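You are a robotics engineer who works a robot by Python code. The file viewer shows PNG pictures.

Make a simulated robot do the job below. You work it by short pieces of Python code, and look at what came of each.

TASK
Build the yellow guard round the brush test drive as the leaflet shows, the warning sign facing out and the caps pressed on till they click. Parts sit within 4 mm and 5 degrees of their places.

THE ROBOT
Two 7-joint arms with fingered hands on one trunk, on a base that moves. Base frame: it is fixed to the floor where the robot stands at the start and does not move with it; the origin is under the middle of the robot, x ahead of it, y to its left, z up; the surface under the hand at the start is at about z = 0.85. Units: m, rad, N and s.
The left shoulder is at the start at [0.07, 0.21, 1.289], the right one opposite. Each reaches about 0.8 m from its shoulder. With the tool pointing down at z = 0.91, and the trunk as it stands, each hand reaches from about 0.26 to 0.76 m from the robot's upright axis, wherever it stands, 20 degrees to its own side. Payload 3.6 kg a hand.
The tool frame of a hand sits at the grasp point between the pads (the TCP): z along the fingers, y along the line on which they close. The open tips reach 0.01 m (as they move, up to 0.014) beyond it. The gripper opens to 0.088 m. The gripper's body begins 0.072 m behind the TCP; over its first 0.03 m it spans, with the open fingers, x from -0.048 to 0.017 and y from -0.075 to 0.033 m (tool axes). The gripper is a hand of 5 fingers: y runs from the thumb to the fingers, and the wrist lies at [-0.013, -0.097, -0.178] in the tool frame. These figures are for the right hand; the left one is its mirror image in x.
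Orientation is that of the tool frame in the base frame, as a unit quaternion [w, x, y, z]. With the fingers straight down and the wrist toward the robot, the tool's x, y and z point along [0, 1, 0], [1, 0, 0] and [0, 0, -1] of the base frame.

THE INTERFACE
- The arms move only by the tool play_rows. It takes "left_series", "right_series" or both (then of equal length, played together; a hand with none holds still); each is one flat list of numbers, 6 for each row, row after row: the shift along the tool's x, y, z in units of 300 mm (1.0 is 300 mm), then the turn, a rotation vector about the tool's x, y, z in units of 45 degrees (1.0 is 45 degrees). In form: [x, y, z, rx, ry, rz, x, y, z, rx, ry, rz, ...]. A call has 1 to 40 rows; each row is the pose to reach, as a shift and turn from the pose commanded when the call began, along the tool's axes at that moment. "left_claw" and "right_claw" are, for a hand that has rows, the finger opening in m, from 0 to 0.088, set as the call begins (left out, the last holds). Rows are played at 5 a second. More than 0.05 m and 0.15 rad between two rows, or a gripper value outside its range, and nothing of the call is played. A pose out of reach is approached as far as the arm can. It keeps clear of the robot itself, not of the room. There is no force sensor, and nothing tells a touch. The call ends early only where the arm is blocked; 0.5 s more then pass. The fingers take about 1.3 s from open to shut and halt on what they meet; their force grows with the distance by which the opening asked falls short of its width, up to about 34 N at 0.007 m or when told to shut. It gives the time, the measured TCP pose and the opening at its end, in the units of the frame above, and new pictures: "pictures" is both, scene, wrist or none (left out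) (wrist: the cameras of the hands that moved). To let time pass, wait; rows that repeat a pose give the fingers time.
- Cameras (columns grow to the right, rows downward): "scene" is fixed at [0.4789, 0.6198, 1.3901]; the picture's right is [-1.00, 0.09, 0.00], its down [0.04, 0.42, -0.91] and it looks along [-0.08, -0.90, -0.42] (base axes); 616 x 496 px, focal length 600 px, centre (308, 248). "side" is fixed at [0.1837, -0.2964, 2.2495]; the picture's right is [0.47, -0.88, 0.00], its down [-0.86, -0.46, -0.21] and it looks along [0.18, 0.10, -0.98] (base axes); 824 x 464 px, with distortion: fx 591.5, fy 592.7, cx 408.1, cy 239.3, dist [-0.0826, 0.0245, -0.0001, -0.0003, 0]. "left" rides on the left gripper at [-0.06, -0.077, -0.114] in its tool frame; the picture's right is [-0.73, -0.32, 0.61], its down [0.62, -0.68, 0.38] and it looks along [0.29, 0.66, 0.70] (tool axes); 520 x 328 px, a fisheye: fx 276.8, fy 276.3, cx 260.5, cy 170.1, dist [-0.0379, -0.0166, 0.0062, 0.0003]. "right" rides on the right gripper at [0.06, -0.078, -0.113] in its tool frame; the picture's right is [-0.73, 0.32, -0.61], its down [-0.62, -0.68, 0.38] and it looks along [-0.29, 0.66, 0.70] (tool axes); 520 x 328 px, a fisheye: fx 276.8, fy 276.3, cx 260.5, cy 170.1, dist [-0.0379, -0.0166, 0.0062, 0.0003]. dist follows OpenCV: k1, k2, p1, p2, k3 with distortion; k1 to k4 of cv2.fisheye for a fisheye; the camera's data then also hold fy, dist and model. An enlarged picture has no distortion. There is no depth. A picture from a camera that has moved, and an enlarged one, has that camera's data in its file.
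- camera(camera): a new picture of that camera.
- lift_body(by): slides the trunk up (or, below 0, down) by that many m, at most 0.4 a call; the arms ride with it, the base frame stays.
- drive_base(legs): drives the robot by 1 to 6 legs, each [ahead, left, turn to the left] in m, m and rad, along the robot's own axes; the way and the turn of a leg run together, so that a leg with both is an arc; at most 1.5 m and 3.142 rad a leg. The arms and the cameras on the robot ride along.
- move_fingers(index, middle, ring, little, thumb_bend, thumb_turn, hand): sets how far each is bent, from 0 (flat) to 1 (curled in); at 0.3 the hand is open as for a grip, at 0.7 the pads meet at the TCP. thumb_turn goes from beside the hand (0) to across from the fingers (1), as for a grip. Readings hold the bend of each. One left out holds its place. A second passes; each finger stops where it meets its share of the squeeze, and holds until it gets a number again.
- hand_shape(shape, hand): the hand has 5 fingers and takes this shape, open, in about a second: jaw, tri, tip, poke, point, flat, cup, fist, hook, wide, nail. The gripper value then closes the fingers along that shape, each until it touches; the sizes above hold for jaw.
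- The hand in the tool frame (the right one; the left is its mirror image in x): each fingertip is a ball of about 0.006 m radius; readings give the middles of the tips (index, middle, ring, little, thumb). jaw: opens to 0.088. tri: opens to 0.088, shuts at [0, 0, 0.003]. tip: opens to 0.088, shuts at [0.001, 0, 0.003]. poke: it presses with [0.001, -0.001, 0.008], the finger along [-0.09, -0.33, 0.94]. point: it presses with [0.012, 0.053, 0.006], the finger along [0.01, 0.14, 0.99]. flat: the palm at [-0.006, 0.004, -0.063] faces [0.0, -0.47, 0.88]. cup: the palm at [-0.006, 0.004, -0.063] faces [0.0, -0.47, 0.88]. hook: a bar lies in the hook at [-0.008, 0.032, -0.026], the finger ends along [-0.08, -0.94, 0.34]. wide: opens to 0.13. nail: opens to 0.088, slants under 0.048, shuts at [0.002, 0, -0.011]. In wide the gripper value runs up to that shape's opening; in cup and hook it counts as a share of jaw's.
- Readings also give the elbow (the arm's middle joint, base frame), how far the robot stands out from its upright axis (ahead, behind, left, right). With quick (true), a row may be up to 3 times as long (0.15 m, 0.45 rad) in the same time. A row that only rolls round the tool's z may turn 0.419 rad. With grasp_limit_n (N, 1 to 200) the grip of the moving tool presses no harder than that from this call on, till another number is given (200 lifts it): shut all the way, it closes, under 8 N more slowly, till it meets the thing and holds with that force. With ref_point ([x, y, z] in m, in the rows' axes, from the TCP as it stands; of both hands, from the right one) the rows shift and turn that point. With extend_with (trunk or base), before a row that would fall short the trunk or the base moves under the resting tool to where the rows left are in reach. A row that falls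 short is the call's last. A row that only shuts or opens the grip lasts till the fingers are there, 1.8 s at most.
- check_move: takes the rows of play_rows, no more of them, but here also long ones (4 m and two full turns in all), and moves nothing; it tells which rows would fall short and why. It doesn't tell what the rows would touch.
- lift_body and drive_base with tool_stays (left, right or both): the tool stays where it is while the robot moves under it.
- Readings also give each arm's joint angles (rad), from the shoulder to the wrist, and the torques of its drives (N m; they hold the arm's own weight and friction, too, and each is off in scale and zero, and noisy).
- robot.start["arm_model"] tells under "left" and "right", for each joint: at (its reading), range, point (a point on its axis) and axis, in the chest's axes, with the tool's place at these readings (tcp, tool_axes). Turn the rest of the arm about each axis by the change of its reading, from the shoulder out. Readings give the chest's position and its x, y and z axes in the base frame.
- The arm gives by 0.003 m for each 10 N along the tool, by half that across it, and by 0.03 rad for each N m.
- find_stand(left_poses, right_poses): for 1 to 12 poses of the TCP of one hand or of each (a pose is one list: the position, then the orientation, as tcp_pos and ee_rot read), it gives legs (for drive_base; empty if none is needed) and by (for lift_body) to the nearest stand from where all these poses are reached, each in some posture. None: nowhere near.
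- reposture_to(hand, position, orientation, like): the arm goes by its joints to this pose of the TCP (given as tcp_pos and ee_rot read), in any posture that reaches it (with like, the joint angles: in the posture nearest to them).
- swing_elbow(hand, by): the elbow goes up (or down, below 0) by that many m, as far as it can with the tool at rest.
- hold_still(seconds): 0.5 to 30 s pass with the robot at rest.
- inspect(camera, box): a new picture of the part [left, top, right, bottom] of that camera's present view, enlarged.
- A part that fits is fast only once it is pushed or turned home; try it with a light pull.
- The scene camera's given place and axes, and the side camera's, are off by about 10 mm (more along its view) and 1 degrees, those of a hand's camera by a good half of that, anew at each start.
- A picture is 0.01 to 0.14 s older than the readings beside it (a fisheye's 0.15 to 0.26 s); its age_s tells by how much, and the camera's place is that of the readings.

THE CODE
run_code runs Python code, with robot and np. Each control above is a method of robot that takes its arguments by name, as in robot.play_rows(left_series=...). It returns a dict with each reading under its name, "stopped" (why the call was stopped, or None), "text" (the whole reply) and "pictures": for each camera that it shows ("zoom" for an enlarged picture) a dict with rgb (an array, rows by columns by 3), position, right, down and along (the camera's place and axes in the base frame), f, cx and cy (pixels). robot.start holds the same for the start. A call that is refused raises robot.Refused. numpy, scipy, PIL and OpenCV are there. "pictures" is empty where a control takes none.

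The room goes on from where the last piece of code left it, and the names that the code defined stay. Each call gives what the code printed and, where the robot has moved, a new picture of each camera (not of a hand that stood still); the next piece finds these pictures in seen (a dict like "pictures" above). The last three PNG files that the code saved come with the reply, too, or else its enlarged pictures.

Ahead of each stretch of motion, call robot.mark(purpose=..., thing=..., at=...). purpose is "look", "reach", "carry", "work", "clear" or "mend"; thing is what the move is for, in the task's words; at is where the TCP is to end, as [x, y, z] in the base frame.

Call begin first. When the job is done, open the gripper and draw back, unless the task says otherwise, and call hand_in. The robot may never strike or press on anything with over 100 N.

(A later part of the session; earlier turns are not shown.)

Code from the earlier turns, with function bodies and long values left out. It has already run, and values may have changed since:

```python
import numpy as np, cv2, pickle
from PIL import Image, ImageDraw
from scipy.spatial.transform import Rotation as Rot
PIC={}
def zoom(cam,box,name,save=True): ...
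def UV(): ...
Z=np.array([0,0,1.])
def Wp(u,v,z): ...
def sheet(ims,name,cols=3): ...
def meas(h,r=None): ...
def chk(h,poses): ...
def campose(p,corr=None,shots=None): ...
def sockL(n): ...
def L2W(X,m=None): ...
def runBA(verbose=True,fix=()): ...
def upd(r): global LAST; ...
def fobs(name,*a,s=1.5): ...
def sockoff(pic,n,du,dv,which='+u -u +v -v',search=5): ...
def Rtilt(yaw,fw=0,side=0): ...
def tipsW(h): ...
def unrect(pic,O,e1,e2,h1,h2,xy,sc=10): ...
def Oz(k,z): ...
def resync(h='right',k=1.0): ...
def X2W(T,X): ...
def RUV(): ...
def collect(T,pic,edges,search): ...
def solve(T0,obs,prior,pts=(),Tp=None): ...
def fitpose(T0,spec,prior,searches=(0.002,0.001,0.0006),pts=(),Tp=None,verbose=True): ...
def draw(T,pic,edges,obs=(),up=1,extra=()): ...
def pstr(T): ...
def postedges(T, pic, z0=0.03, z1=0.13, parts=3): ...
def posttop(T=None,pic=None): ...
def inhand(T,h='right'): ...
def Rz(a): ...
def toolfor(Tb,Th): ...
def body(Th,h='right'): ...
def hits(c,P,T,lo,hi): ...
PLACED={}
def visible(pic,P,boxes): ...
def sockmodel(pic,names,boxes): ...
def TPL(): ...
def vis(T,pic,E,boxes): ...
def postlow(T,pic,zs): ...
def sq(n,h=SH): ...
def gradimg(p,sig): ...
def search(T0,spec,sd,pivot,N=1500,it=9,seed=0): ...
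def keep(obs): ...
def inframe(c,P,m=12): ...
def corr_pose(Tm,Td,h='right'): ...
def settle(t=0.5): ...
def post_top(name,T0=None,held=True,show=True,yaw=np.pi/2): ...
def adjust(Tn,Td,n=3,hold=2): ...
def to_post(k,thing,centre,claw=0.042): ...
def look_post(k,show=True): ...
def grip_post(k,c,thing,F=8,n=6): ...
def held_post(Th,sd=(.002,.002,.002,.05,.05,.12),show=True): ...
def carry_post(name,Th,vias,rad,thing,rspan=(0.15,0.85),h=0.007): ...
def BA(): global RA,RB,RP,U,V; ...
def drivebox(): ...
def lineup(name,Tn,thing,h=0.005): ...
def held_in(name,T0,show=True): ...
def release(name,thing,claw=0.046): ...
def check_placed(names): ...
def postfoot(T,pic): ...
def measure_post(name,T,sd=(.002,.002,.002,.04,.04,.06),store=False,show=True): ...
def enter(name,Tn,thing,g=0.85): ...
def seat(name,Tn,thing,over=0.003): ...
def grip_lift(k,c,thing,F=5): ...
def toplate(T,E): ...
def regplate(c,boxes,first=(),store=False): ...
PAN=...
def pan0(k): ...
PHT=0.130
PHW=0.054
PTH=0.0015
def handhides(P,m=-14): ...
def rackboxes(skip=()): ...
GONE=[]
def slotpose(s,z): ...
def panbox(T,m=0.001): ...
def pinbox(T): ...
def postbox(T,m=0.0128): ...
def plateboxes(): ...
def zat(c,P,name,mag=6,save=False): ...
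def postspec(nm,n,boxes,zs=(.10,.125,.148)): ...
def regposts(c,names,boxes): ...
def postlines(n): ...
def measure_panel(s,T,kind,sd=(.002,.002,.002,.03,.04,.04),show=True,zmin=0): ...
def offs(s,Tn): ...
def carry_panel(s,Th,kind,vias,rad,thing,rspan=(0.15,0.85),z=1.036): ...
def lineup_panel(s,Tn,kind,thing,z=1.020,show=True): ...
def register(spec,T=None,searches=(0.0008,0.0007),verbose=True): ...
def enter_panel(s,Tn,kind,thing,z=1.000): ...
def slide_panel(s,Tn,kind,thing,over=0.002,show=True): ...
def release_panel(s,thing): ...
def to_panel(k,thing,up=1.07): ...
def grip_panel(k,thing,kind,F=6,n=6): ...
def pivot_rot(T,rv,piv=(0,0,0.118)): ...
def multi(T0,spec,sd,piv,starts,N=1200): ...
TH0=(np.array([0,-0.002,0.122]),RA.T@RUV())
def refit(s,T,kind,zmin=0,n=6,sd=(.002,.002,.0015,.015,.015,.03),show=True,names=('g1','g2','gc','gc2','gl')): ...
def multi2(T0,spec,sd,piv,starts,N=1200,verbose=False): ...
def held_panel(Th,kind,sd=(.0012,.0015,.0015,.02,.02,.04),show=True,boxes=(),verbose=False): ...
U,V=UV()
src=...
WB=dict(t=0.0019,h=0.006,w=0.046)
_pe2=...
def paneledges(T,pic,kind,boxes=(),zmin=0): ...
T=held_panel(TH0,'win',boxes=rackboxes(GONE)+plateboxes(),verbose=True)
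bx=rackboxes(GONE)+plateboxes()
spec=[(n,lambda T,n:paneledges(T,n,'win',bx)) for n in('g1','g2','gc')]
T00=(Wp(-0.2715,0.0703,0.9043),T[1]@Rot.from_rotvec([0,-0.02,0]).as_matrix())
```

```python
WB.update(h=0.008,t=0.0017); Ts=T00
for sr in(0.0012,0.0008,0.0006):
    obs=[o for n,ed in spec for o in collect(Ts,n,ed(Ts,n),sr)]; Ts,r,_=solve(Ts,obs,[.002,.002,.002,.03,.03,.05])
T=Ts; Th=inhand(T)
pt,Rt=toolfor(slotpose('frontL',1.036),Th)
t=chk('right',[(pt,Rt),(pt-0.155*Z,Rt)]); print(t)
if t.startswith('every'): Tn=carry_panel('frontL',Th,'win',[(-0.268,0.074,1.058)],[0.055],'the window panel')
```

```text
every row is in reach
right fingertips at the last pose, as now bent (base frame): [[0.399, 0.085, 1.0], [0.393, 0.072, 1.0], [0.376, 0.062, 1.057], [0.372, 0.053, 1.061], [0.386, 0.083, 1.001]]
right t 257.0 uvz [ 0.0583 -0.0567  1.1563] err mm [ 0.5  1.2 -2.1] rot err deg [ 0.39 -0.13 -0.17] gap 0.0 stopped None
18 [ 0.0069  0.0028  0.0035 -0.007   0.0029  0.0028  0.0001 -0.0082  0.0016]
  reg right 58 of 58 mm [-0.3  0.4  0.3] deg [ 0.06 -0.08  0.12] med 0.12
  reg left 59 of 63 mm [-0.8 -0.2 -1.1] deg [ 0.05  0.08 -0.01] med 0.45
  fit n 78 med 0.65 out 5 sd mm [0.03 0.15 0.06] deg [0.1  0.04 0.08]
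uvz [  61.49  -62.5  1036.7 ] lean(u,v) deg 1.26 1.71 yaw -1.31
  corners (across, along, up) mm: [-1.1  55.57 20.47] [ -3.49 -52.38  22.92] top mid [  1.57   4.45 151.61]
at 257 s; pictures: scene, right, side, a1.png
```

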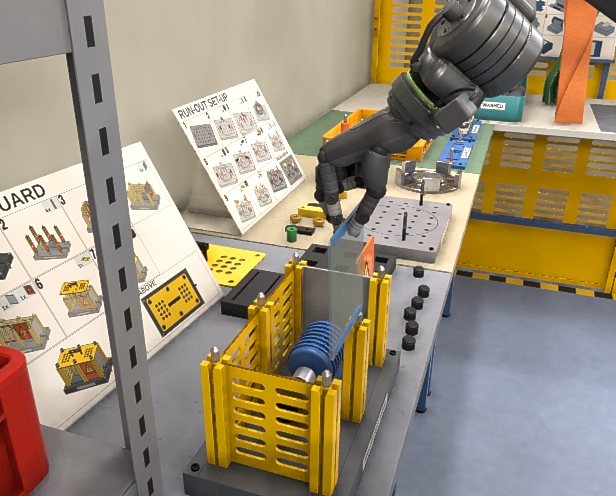

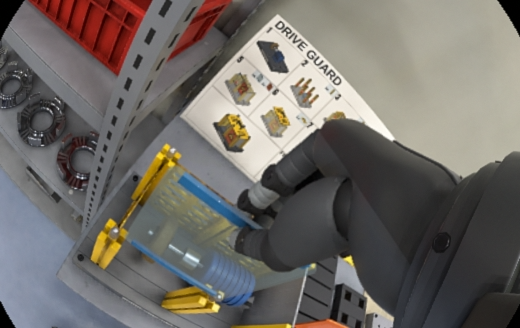

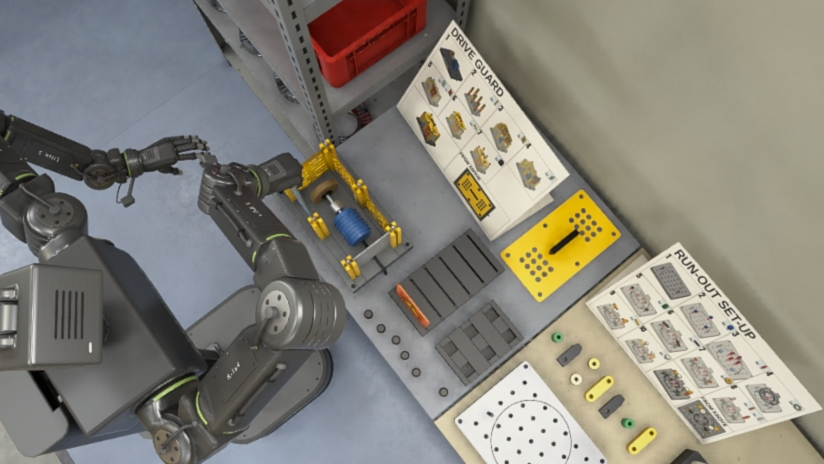

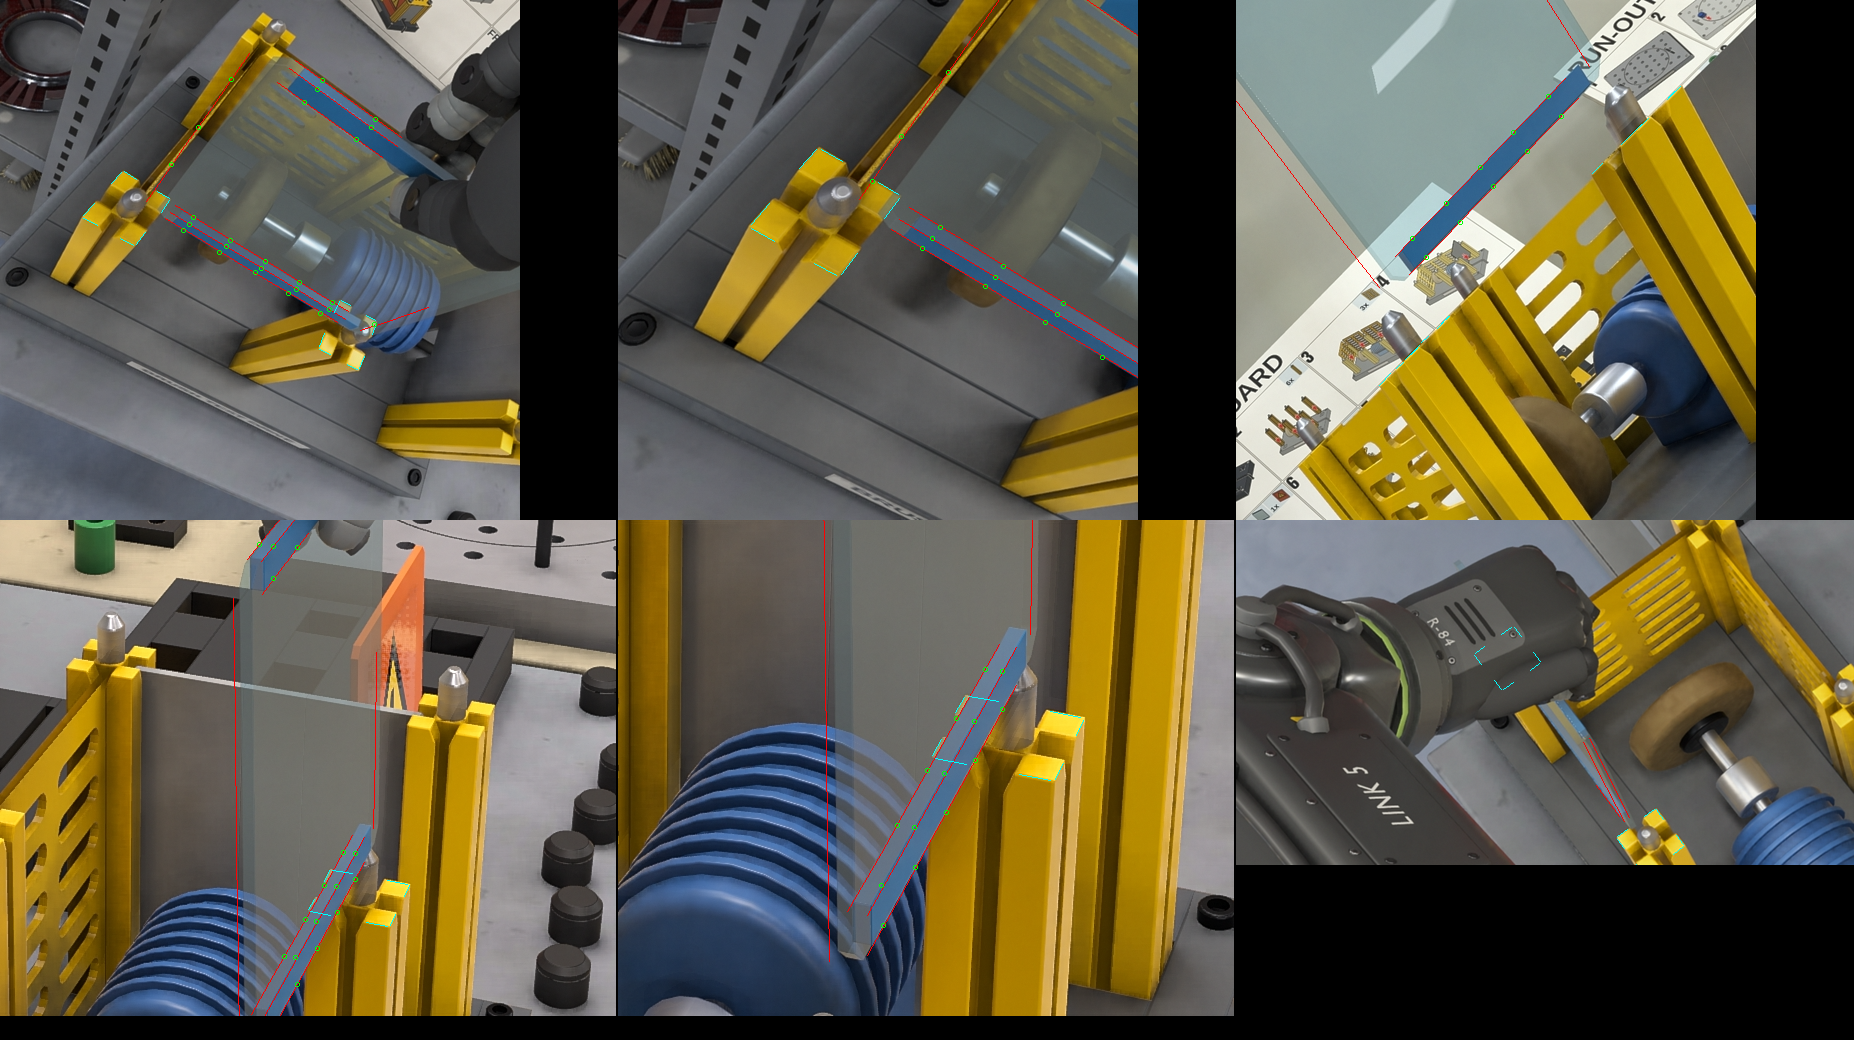

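```python
T0=(Tn[0]-0.0035*Tn[1][:,1],Tn[1]); T0=pivot_rot(T0,[0.02,0,0],[0,0,0]); print(pstr(T0))
if 'lean(u,v) deg 2' in pstr(T0): T0=pivot_rot(T0,[-0.04,0,0],[0,0,0]); print(pstr(T0))
Tn=refit('frontL',T0,'win',sd=(.001,.002,.001,.015,.006,.015))
```

```text
uvz [  58.    -62.58 1036.78] lean(u,v) deg 0.11 1.68 yaw -1.31
    0 63.2 88 uvz [  56.3   -62.57 1036.74] lean(u,v) deg 1.41 1.73 yaw -1.43
    1 63.2 88 uvz [  56.3   -62.57 1036.74] lean(u,v) deg 1.41 1.73 yaw -1.43
    2 63.2 88 uvz [  56.3   -62.57 1036.74] lean(u,v) deg 1.41 1.73 yaw -1.43
    3 63.2 88 uvz [  56.3   -62.57 1036.74] lean(u,v) deg 1.41 1.73 yaw -1.43
    4 63.2 88 uvz [  56.3   -62.57 1036.74] lean(u,v) deg 1.41 1.73 yaw -1.43
    5 63.2 88 uvz [  56.3   -62.57 1036.74] lean(u,v) deg 1.41 1.73 yaw -1.43
  fit n 88 med 0.69 out 4 sd mm [0.03 0.08 0.06] deg [0.07 0.04 0.05]
uvz [  56.3   -62.57 1036.74] lean(u,v) deg 1.41 1.73 yaw -1.43
  corners (across, along, up) mm: [-1.06 50.37 20.37] [ -3.67 -57.57  23.1 ] top mid [  1.56  -0.4  151.64]
at 257 s; pictures: a1.png
```

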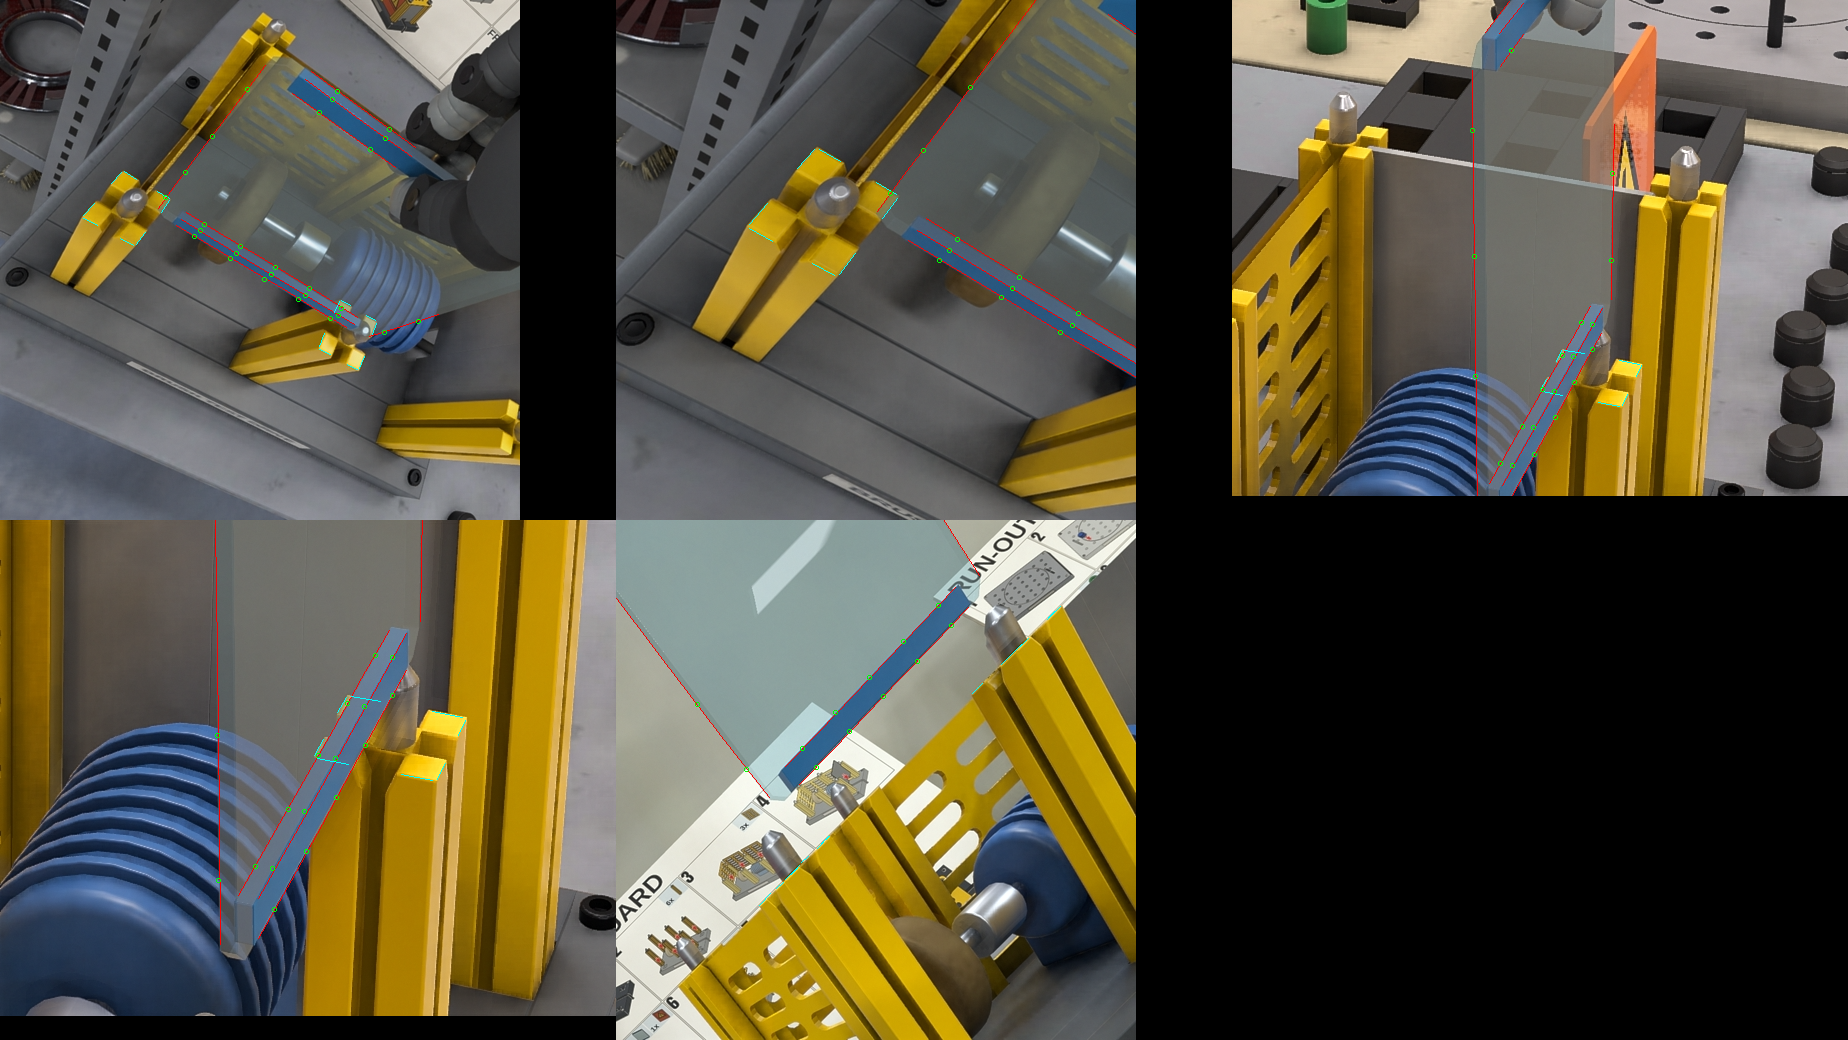

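```python
Tn=lineup_panel('frontL',Tn,'win','the window panel',z=1.020)
```

```text
right t 258.8 uvz [ 0.0582 -0.058   1.1411] err mm [-0.2  1.2 -0.6] rot err deg [0.04 0.07 0.07] gap 0.0 stopped None
[ 0.0069  0.0028  0.0035 -0.0083  0.0034  0.0033  0.0001 -0.0082  0.0016]
  reg right 57 of 57 mm [-1.   0.1  0.1] deg [ 0.16 -0.16  0.03] med 0.16
  reg left 59 of 63 mm [-0.8 -0.3 -0.9] deg [ 0.05  0.09 -0.01] med 0.5
  fit n 83 med 1.16 out 20 sd mm [0.03 0.1  0.06] deg [0.07 0.04 0.05]
uvz [  59.17  -60.25 1019.67] lean(u,v) deg -0.01 -0.09 yaw 0.77
  corners (across, along, up) mm: [-0.78 53.27  4.68] [  0.68 -54.72   4.67] top mid [ -0.26  -0.74 134.67]
at 259 s; pictures: scene, right, side, a1.png
```

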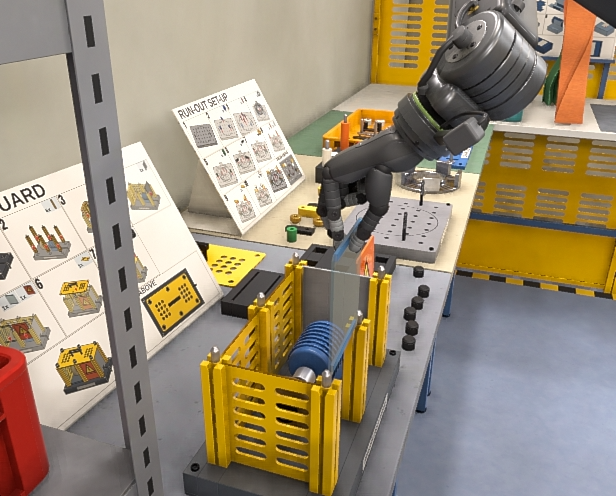

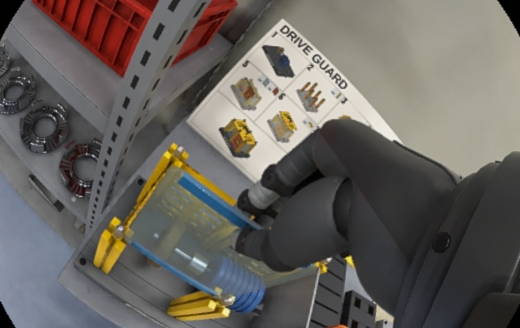

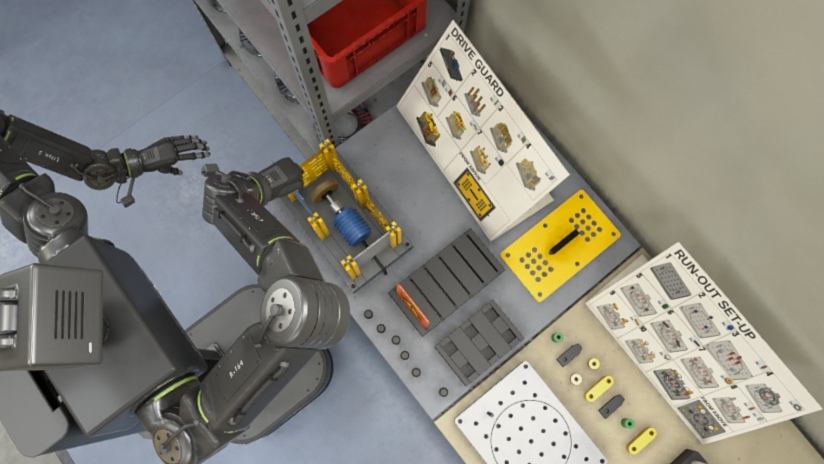

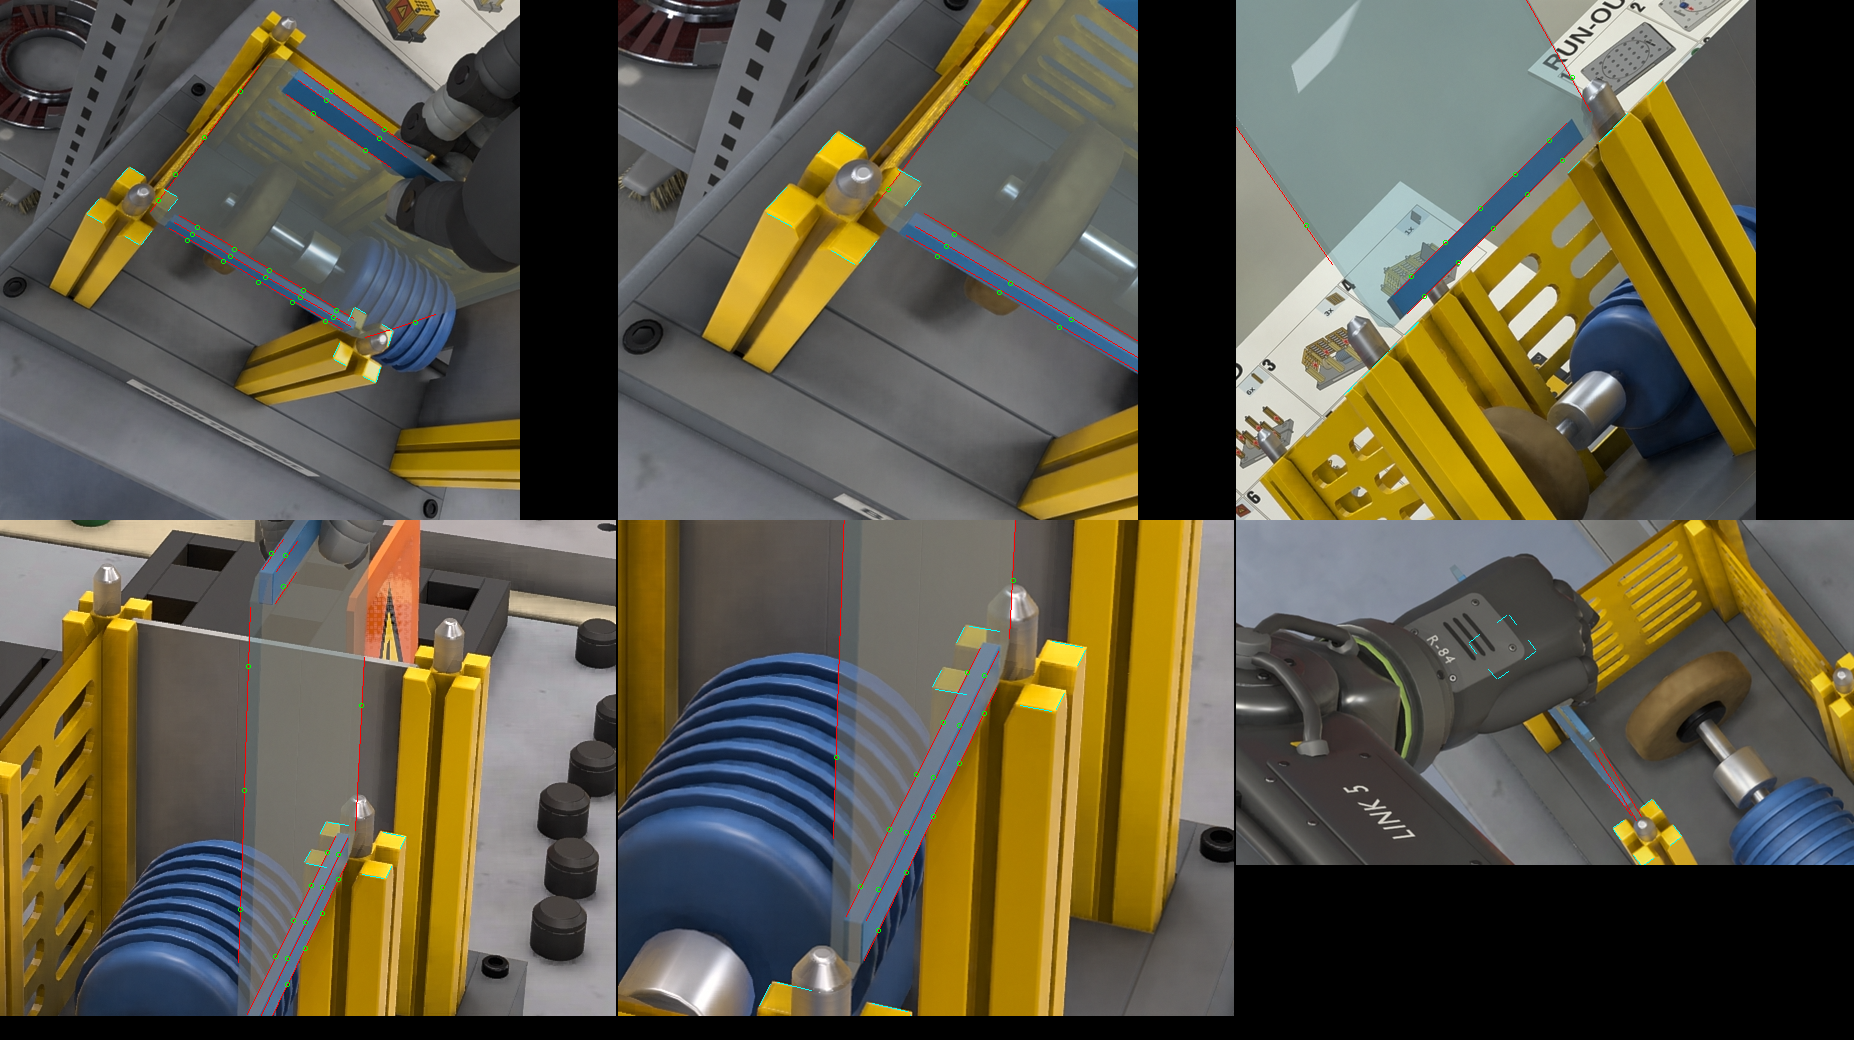

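```python
Tn=enter_panel('frontL',Tn,'win','the window panel')
```

```text
right t 260.5 uvz [ 0.0587 -0.0573  1.121 ] err mm [-0.4  1.7 -1. ] rot err deg [-0.   -0.14  0.01] gap 0.0 stopped None
[ 0.0075  0.0027  0.0042 -0.0067  0.0038  0.0037  0.0001 -0.0082  0.0016] [9.95, 2.05, 6.95, -3.62, -0.3, -0.09, 0.0]
  reg right 56 of 56 mm [-1.   0.2  1. ] deg [ 0.24 -0.09  0.17] med 0.16
  reg left 65 of 70 mm [-0.6  0.1 -0.8] deg [ 0.06  0.09 -0.09] med 0.4
  fit n 75 med 0.61 out 4 sd mm [0.03 0.18 0.07] deg [0.12 0.04 0.06]
uvz [  60.95  -60.28 1000.11] lean(u,v) deg -0.53 0.28 yaw 0.77
  corners (across, along, up) mm: [ -0.81  55.05 -14.39] [  0.64 -52.94 -15.39] top mid [  0.55  -0.15 115.1 ]
at 261 s; pictures: scene, right, side, a1.png
```

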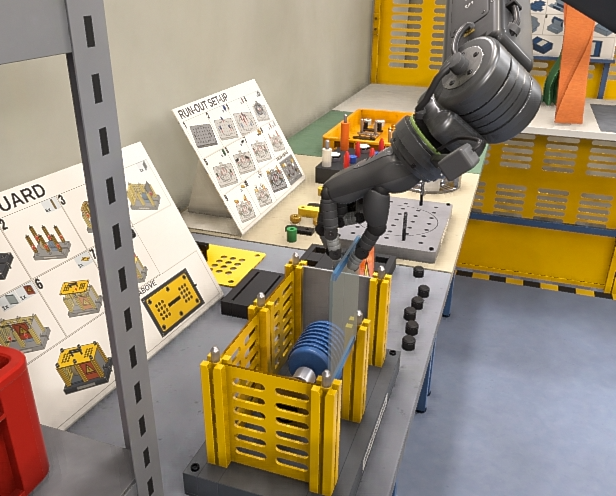

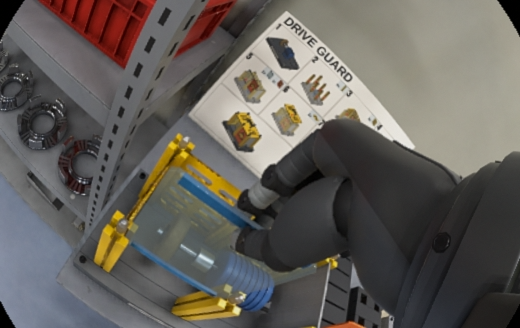

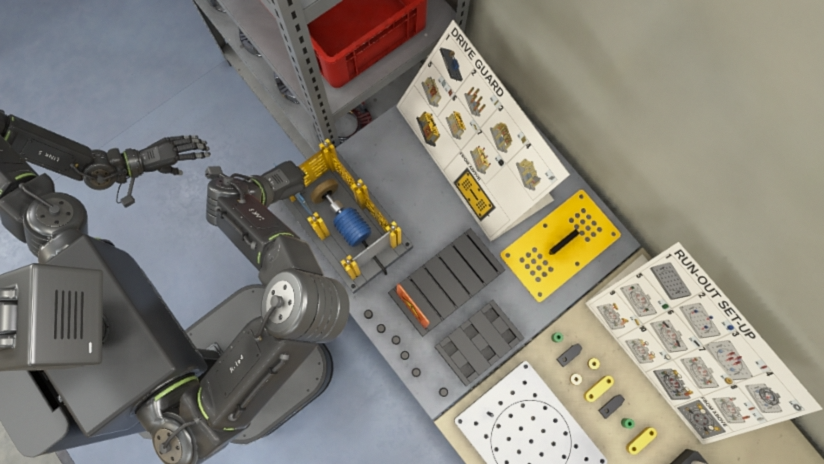

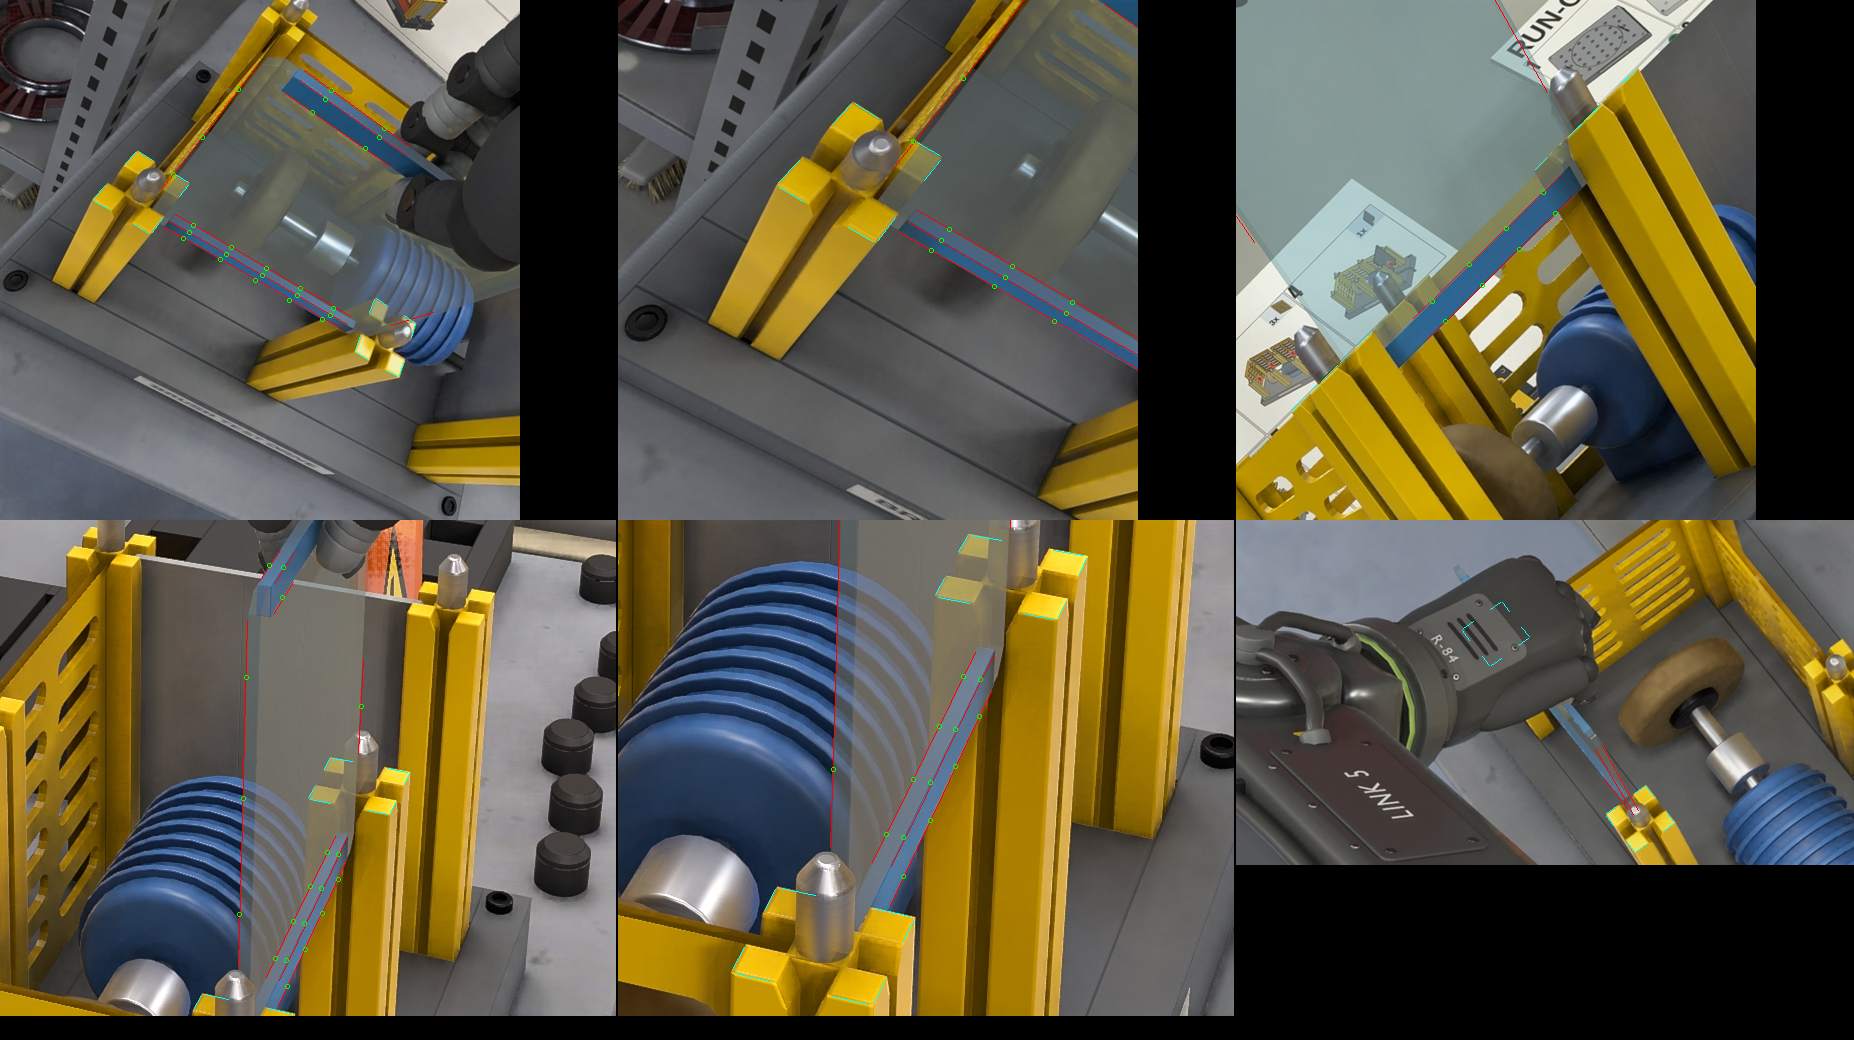

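```python
Tn=(Tn[0]-0.001*Tn[1][:,1],Tn[1])
Tn=slide_panel('frontL',Tn,'win','the window panel')
```

```text
right t 263.5 uvz [ 0.0604 -0.0589  1.0043] err mm [0.6 0.4 1.1] rot err deg [-0.   -0.14  0.01] gap 0.0 stopped None
11 [ 0.0079  0.0039  0.0031 -0.0066  0.0032  0.0042  0.0001 -0.0082  0.0016] [9.19, 1.39, 6.77, -1.45, -0.17, -0.11, -0.02]
  fit n 35 med 0.89 out 1 sd mm [0.1  2.   0.14] deg [0.33 0.06 0.2 ]
uvz [ 60.16 -60.49 880.9 ] lean(u,v) deg -0.47 0.29 yaw 1.12
at 264 s; pictures: scene, right, side, a1.png
```

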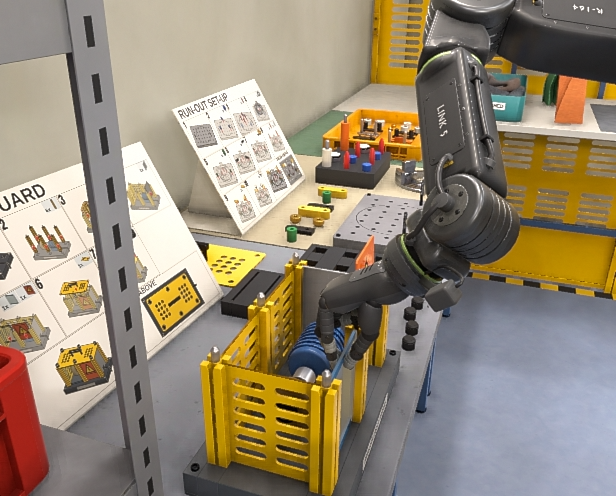

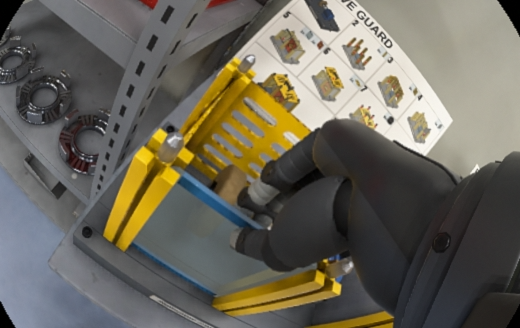

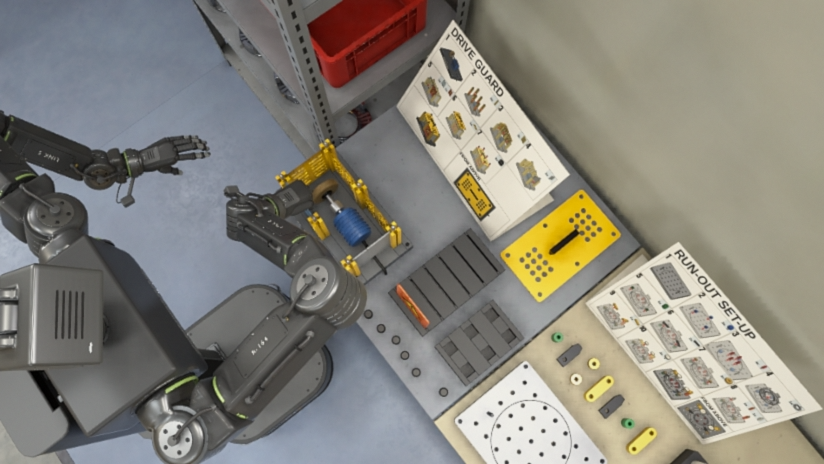

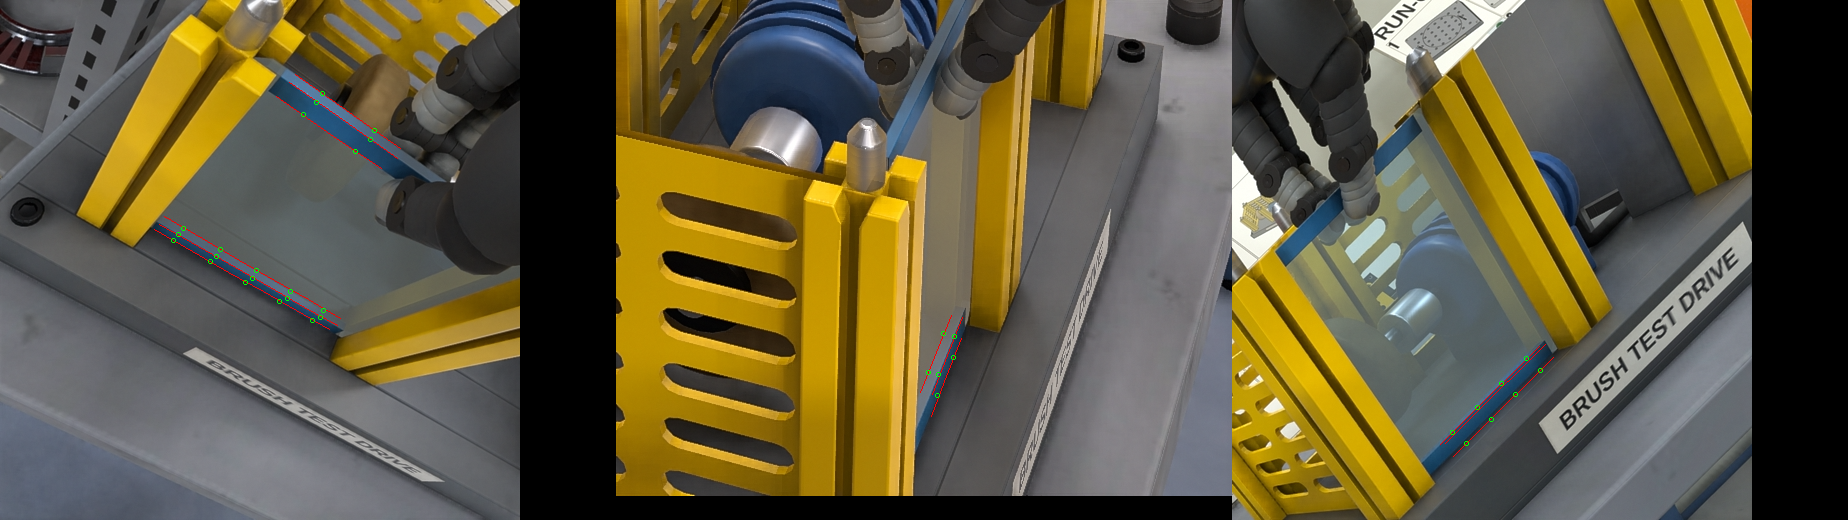

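```python
release_panel('frontL','the window panel')
print(PAN.keys())
ok=to_panel('sign','the warning sign panel'); print(ok)
zat('right',Wp(-0.2695,PAN['sign'][0],0.975),'g1',3); zat('scene',Wp(-0.2695,PAN['sign'][0],0.975),'gc',6)
sheet([Image.fromarray(PIC[n]['rgb']) for n in('g1','gc')],'a1')
```

```text
gap 0.0198
dict_keys(['sign', 'y1', 'win', 'grey', 'y2', 'y3'])
right t 268.4 uvz [-0.2706 -0.0055  0.9771] err mm [-1.1  1.   1.1] rot err deg [-0.    0.   -0.24] gap 0.0234 stopped None
True
at 268 s; pictures: scene, right, side, a1.png
```

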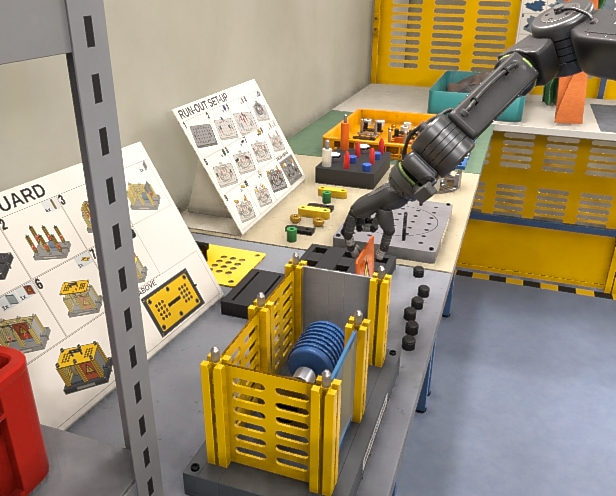

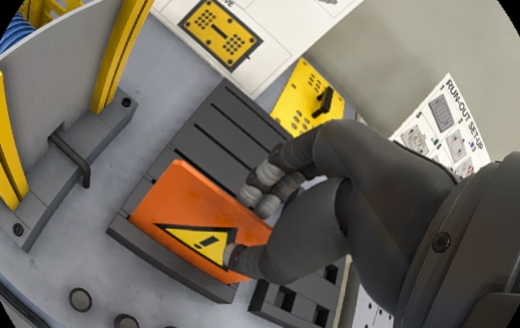

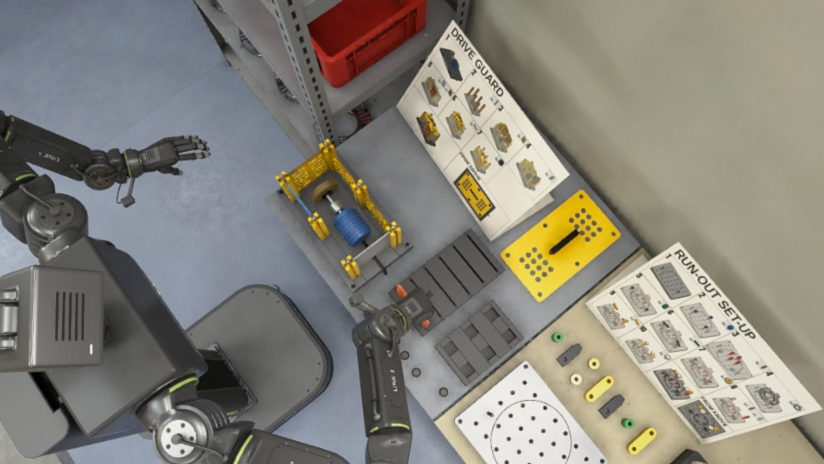

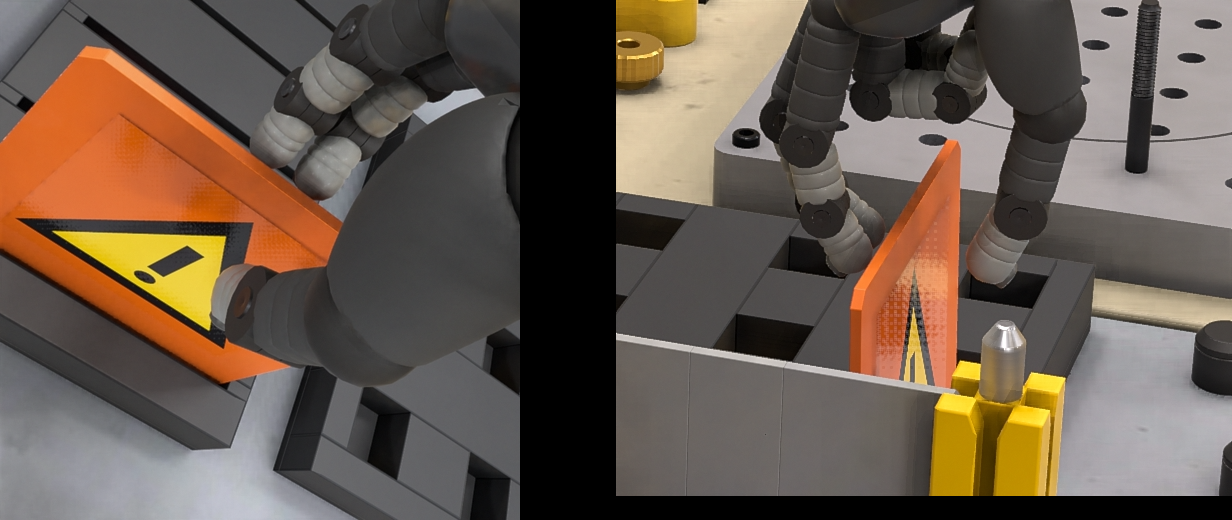

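```python
T=grip_panel('sign','the warning sign panel','sign',F=6)
```

```text
right t 270.8 uvz [-0.2706 -0.0056  0.9773] err mm [-1.1  0.9  1.3] rot err deg [-0.    0.   -0.24] gap 0.0003 stopped None
[ 0.0082  0.0034  0.004  -0.0087  0.0049  0.0033  0.0001 -0.0074  0.0037]
right t 272.7 uvz [-0.2698 -0.0057  1.0257] err mm [-0.3  0.8 -0.3] rot err deg [-0.    0.   -0.24] gap 0.0003 stopped None
[ 0.0085  0.003   0.0037 -0.0078  0.0055  0.0043  0.0001 -0.0074  0.0037]
  fit n 43 med 0.26 out 7 sd mm [0.1  0.16 0.34] deg [0.12 0.06 0.09]
uvz [-269.11  -12.23  908.12] lean(u,v) deg 0.01 1.94 yaw 6.81
tips in panel frame [  6.6   7.  114.1   7.1  -9.4 113.6  -4.7  -0.  113.8]
at 273 s; pictures: scene, right, side, a1.png
```

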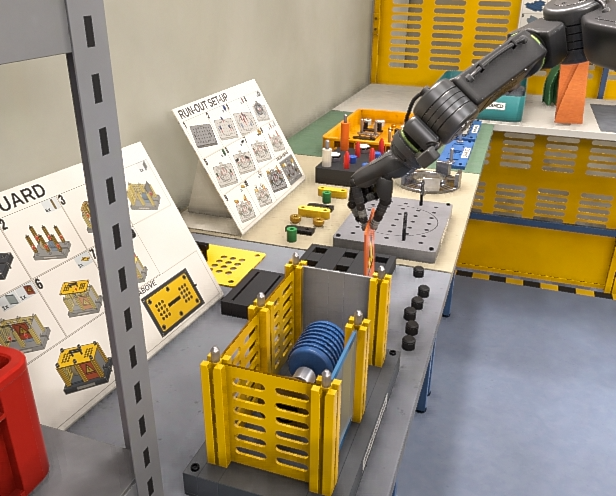

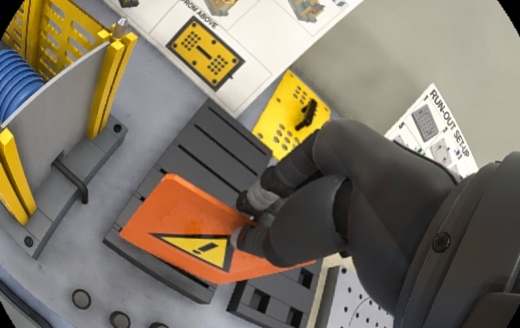

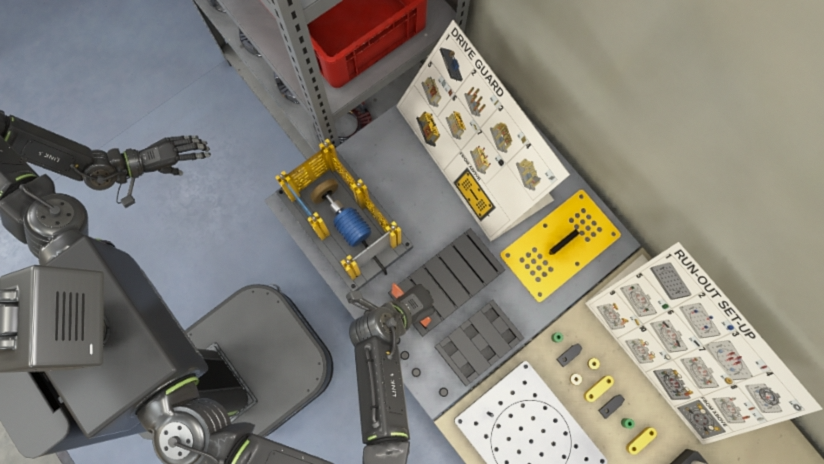

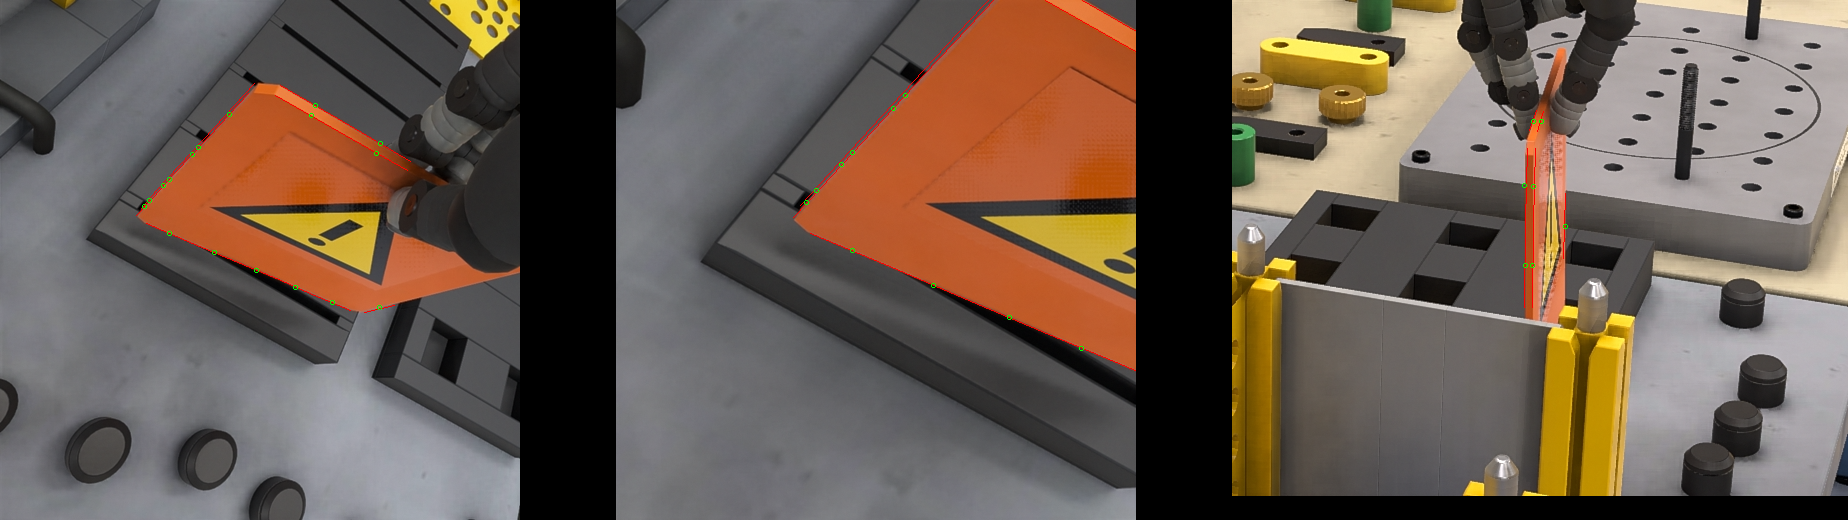

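```python
zoom('right',[50,268,190,328],'r_capsA',False); zoom('right',[235,60,345,170],'r_roofB',False)
zat('right',X2W(PLACED['BR'],[0,0,0.08]),'r_capsA_BR',4); zat('right',X2W(PLACED['FR'],[0,0,0.04]),'r_capsA_FR',5)
T=(T[0]-0.003*Z+0.0008*V,T[1]); Th=inhand(T)
pt,Rt=toolfor(slotpose('frontR',1.036),Th)
t=chk('right',[(pt,Rt),(pt-0.155*Z,Rt)]); print(t)
if t.startswith('every'): Tn=carry_panel('frontR',Th,'sign',[(-0.268,-0.010,1.058)],[0.05],'the warning sign panel')
```

```text
every row is in reach
right fingertips at the last pose, as now bent (base frame): [[0.351, -0.023, 0.998], [0.345, -0.038, 0.998], [0.329, -0.044, 1.057], [0.322, -0.052, 1.061], [0.339, -0.025, 0.999]]
right t 276.6 uvz [-0.0612 -0.0567  1.1573] err mm [-0.5  1.7  0.6] rot err deg [ 0.14 -0.25  0.11] gap 0.0003 stopped None
15 [ 0.0079  0.0037  0.0042 -0.0083  0.0062  0.0034  0.0001 -0.0074  0.0037]
  reg right 72 of 77 mm [-0.   0.3  1.1] deg [ 0.13 -0.06  0.04] med 0.42
  reg left 62 of 67 mm [-0.2  0.3 -0.5] deg [-0.08  0.03  0.06] med 0.42
  fit n 68 med 0.34 out 8 sd mm [0.04 0.08 0.07] deg [0.07 0.03 0.04]
uvz [ -58.28  -60.61 1035.18] lean(u,v) deg -0.22 1.08 yaw -1.52
  corners (across, along, up) mm: [ 0.82 55.5  20.36] [ -2.04 -52.46  20.  ] top mid [  1.84   1.02 150.16]
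at 277 s; pictures: scene, right, side, a1.png
```

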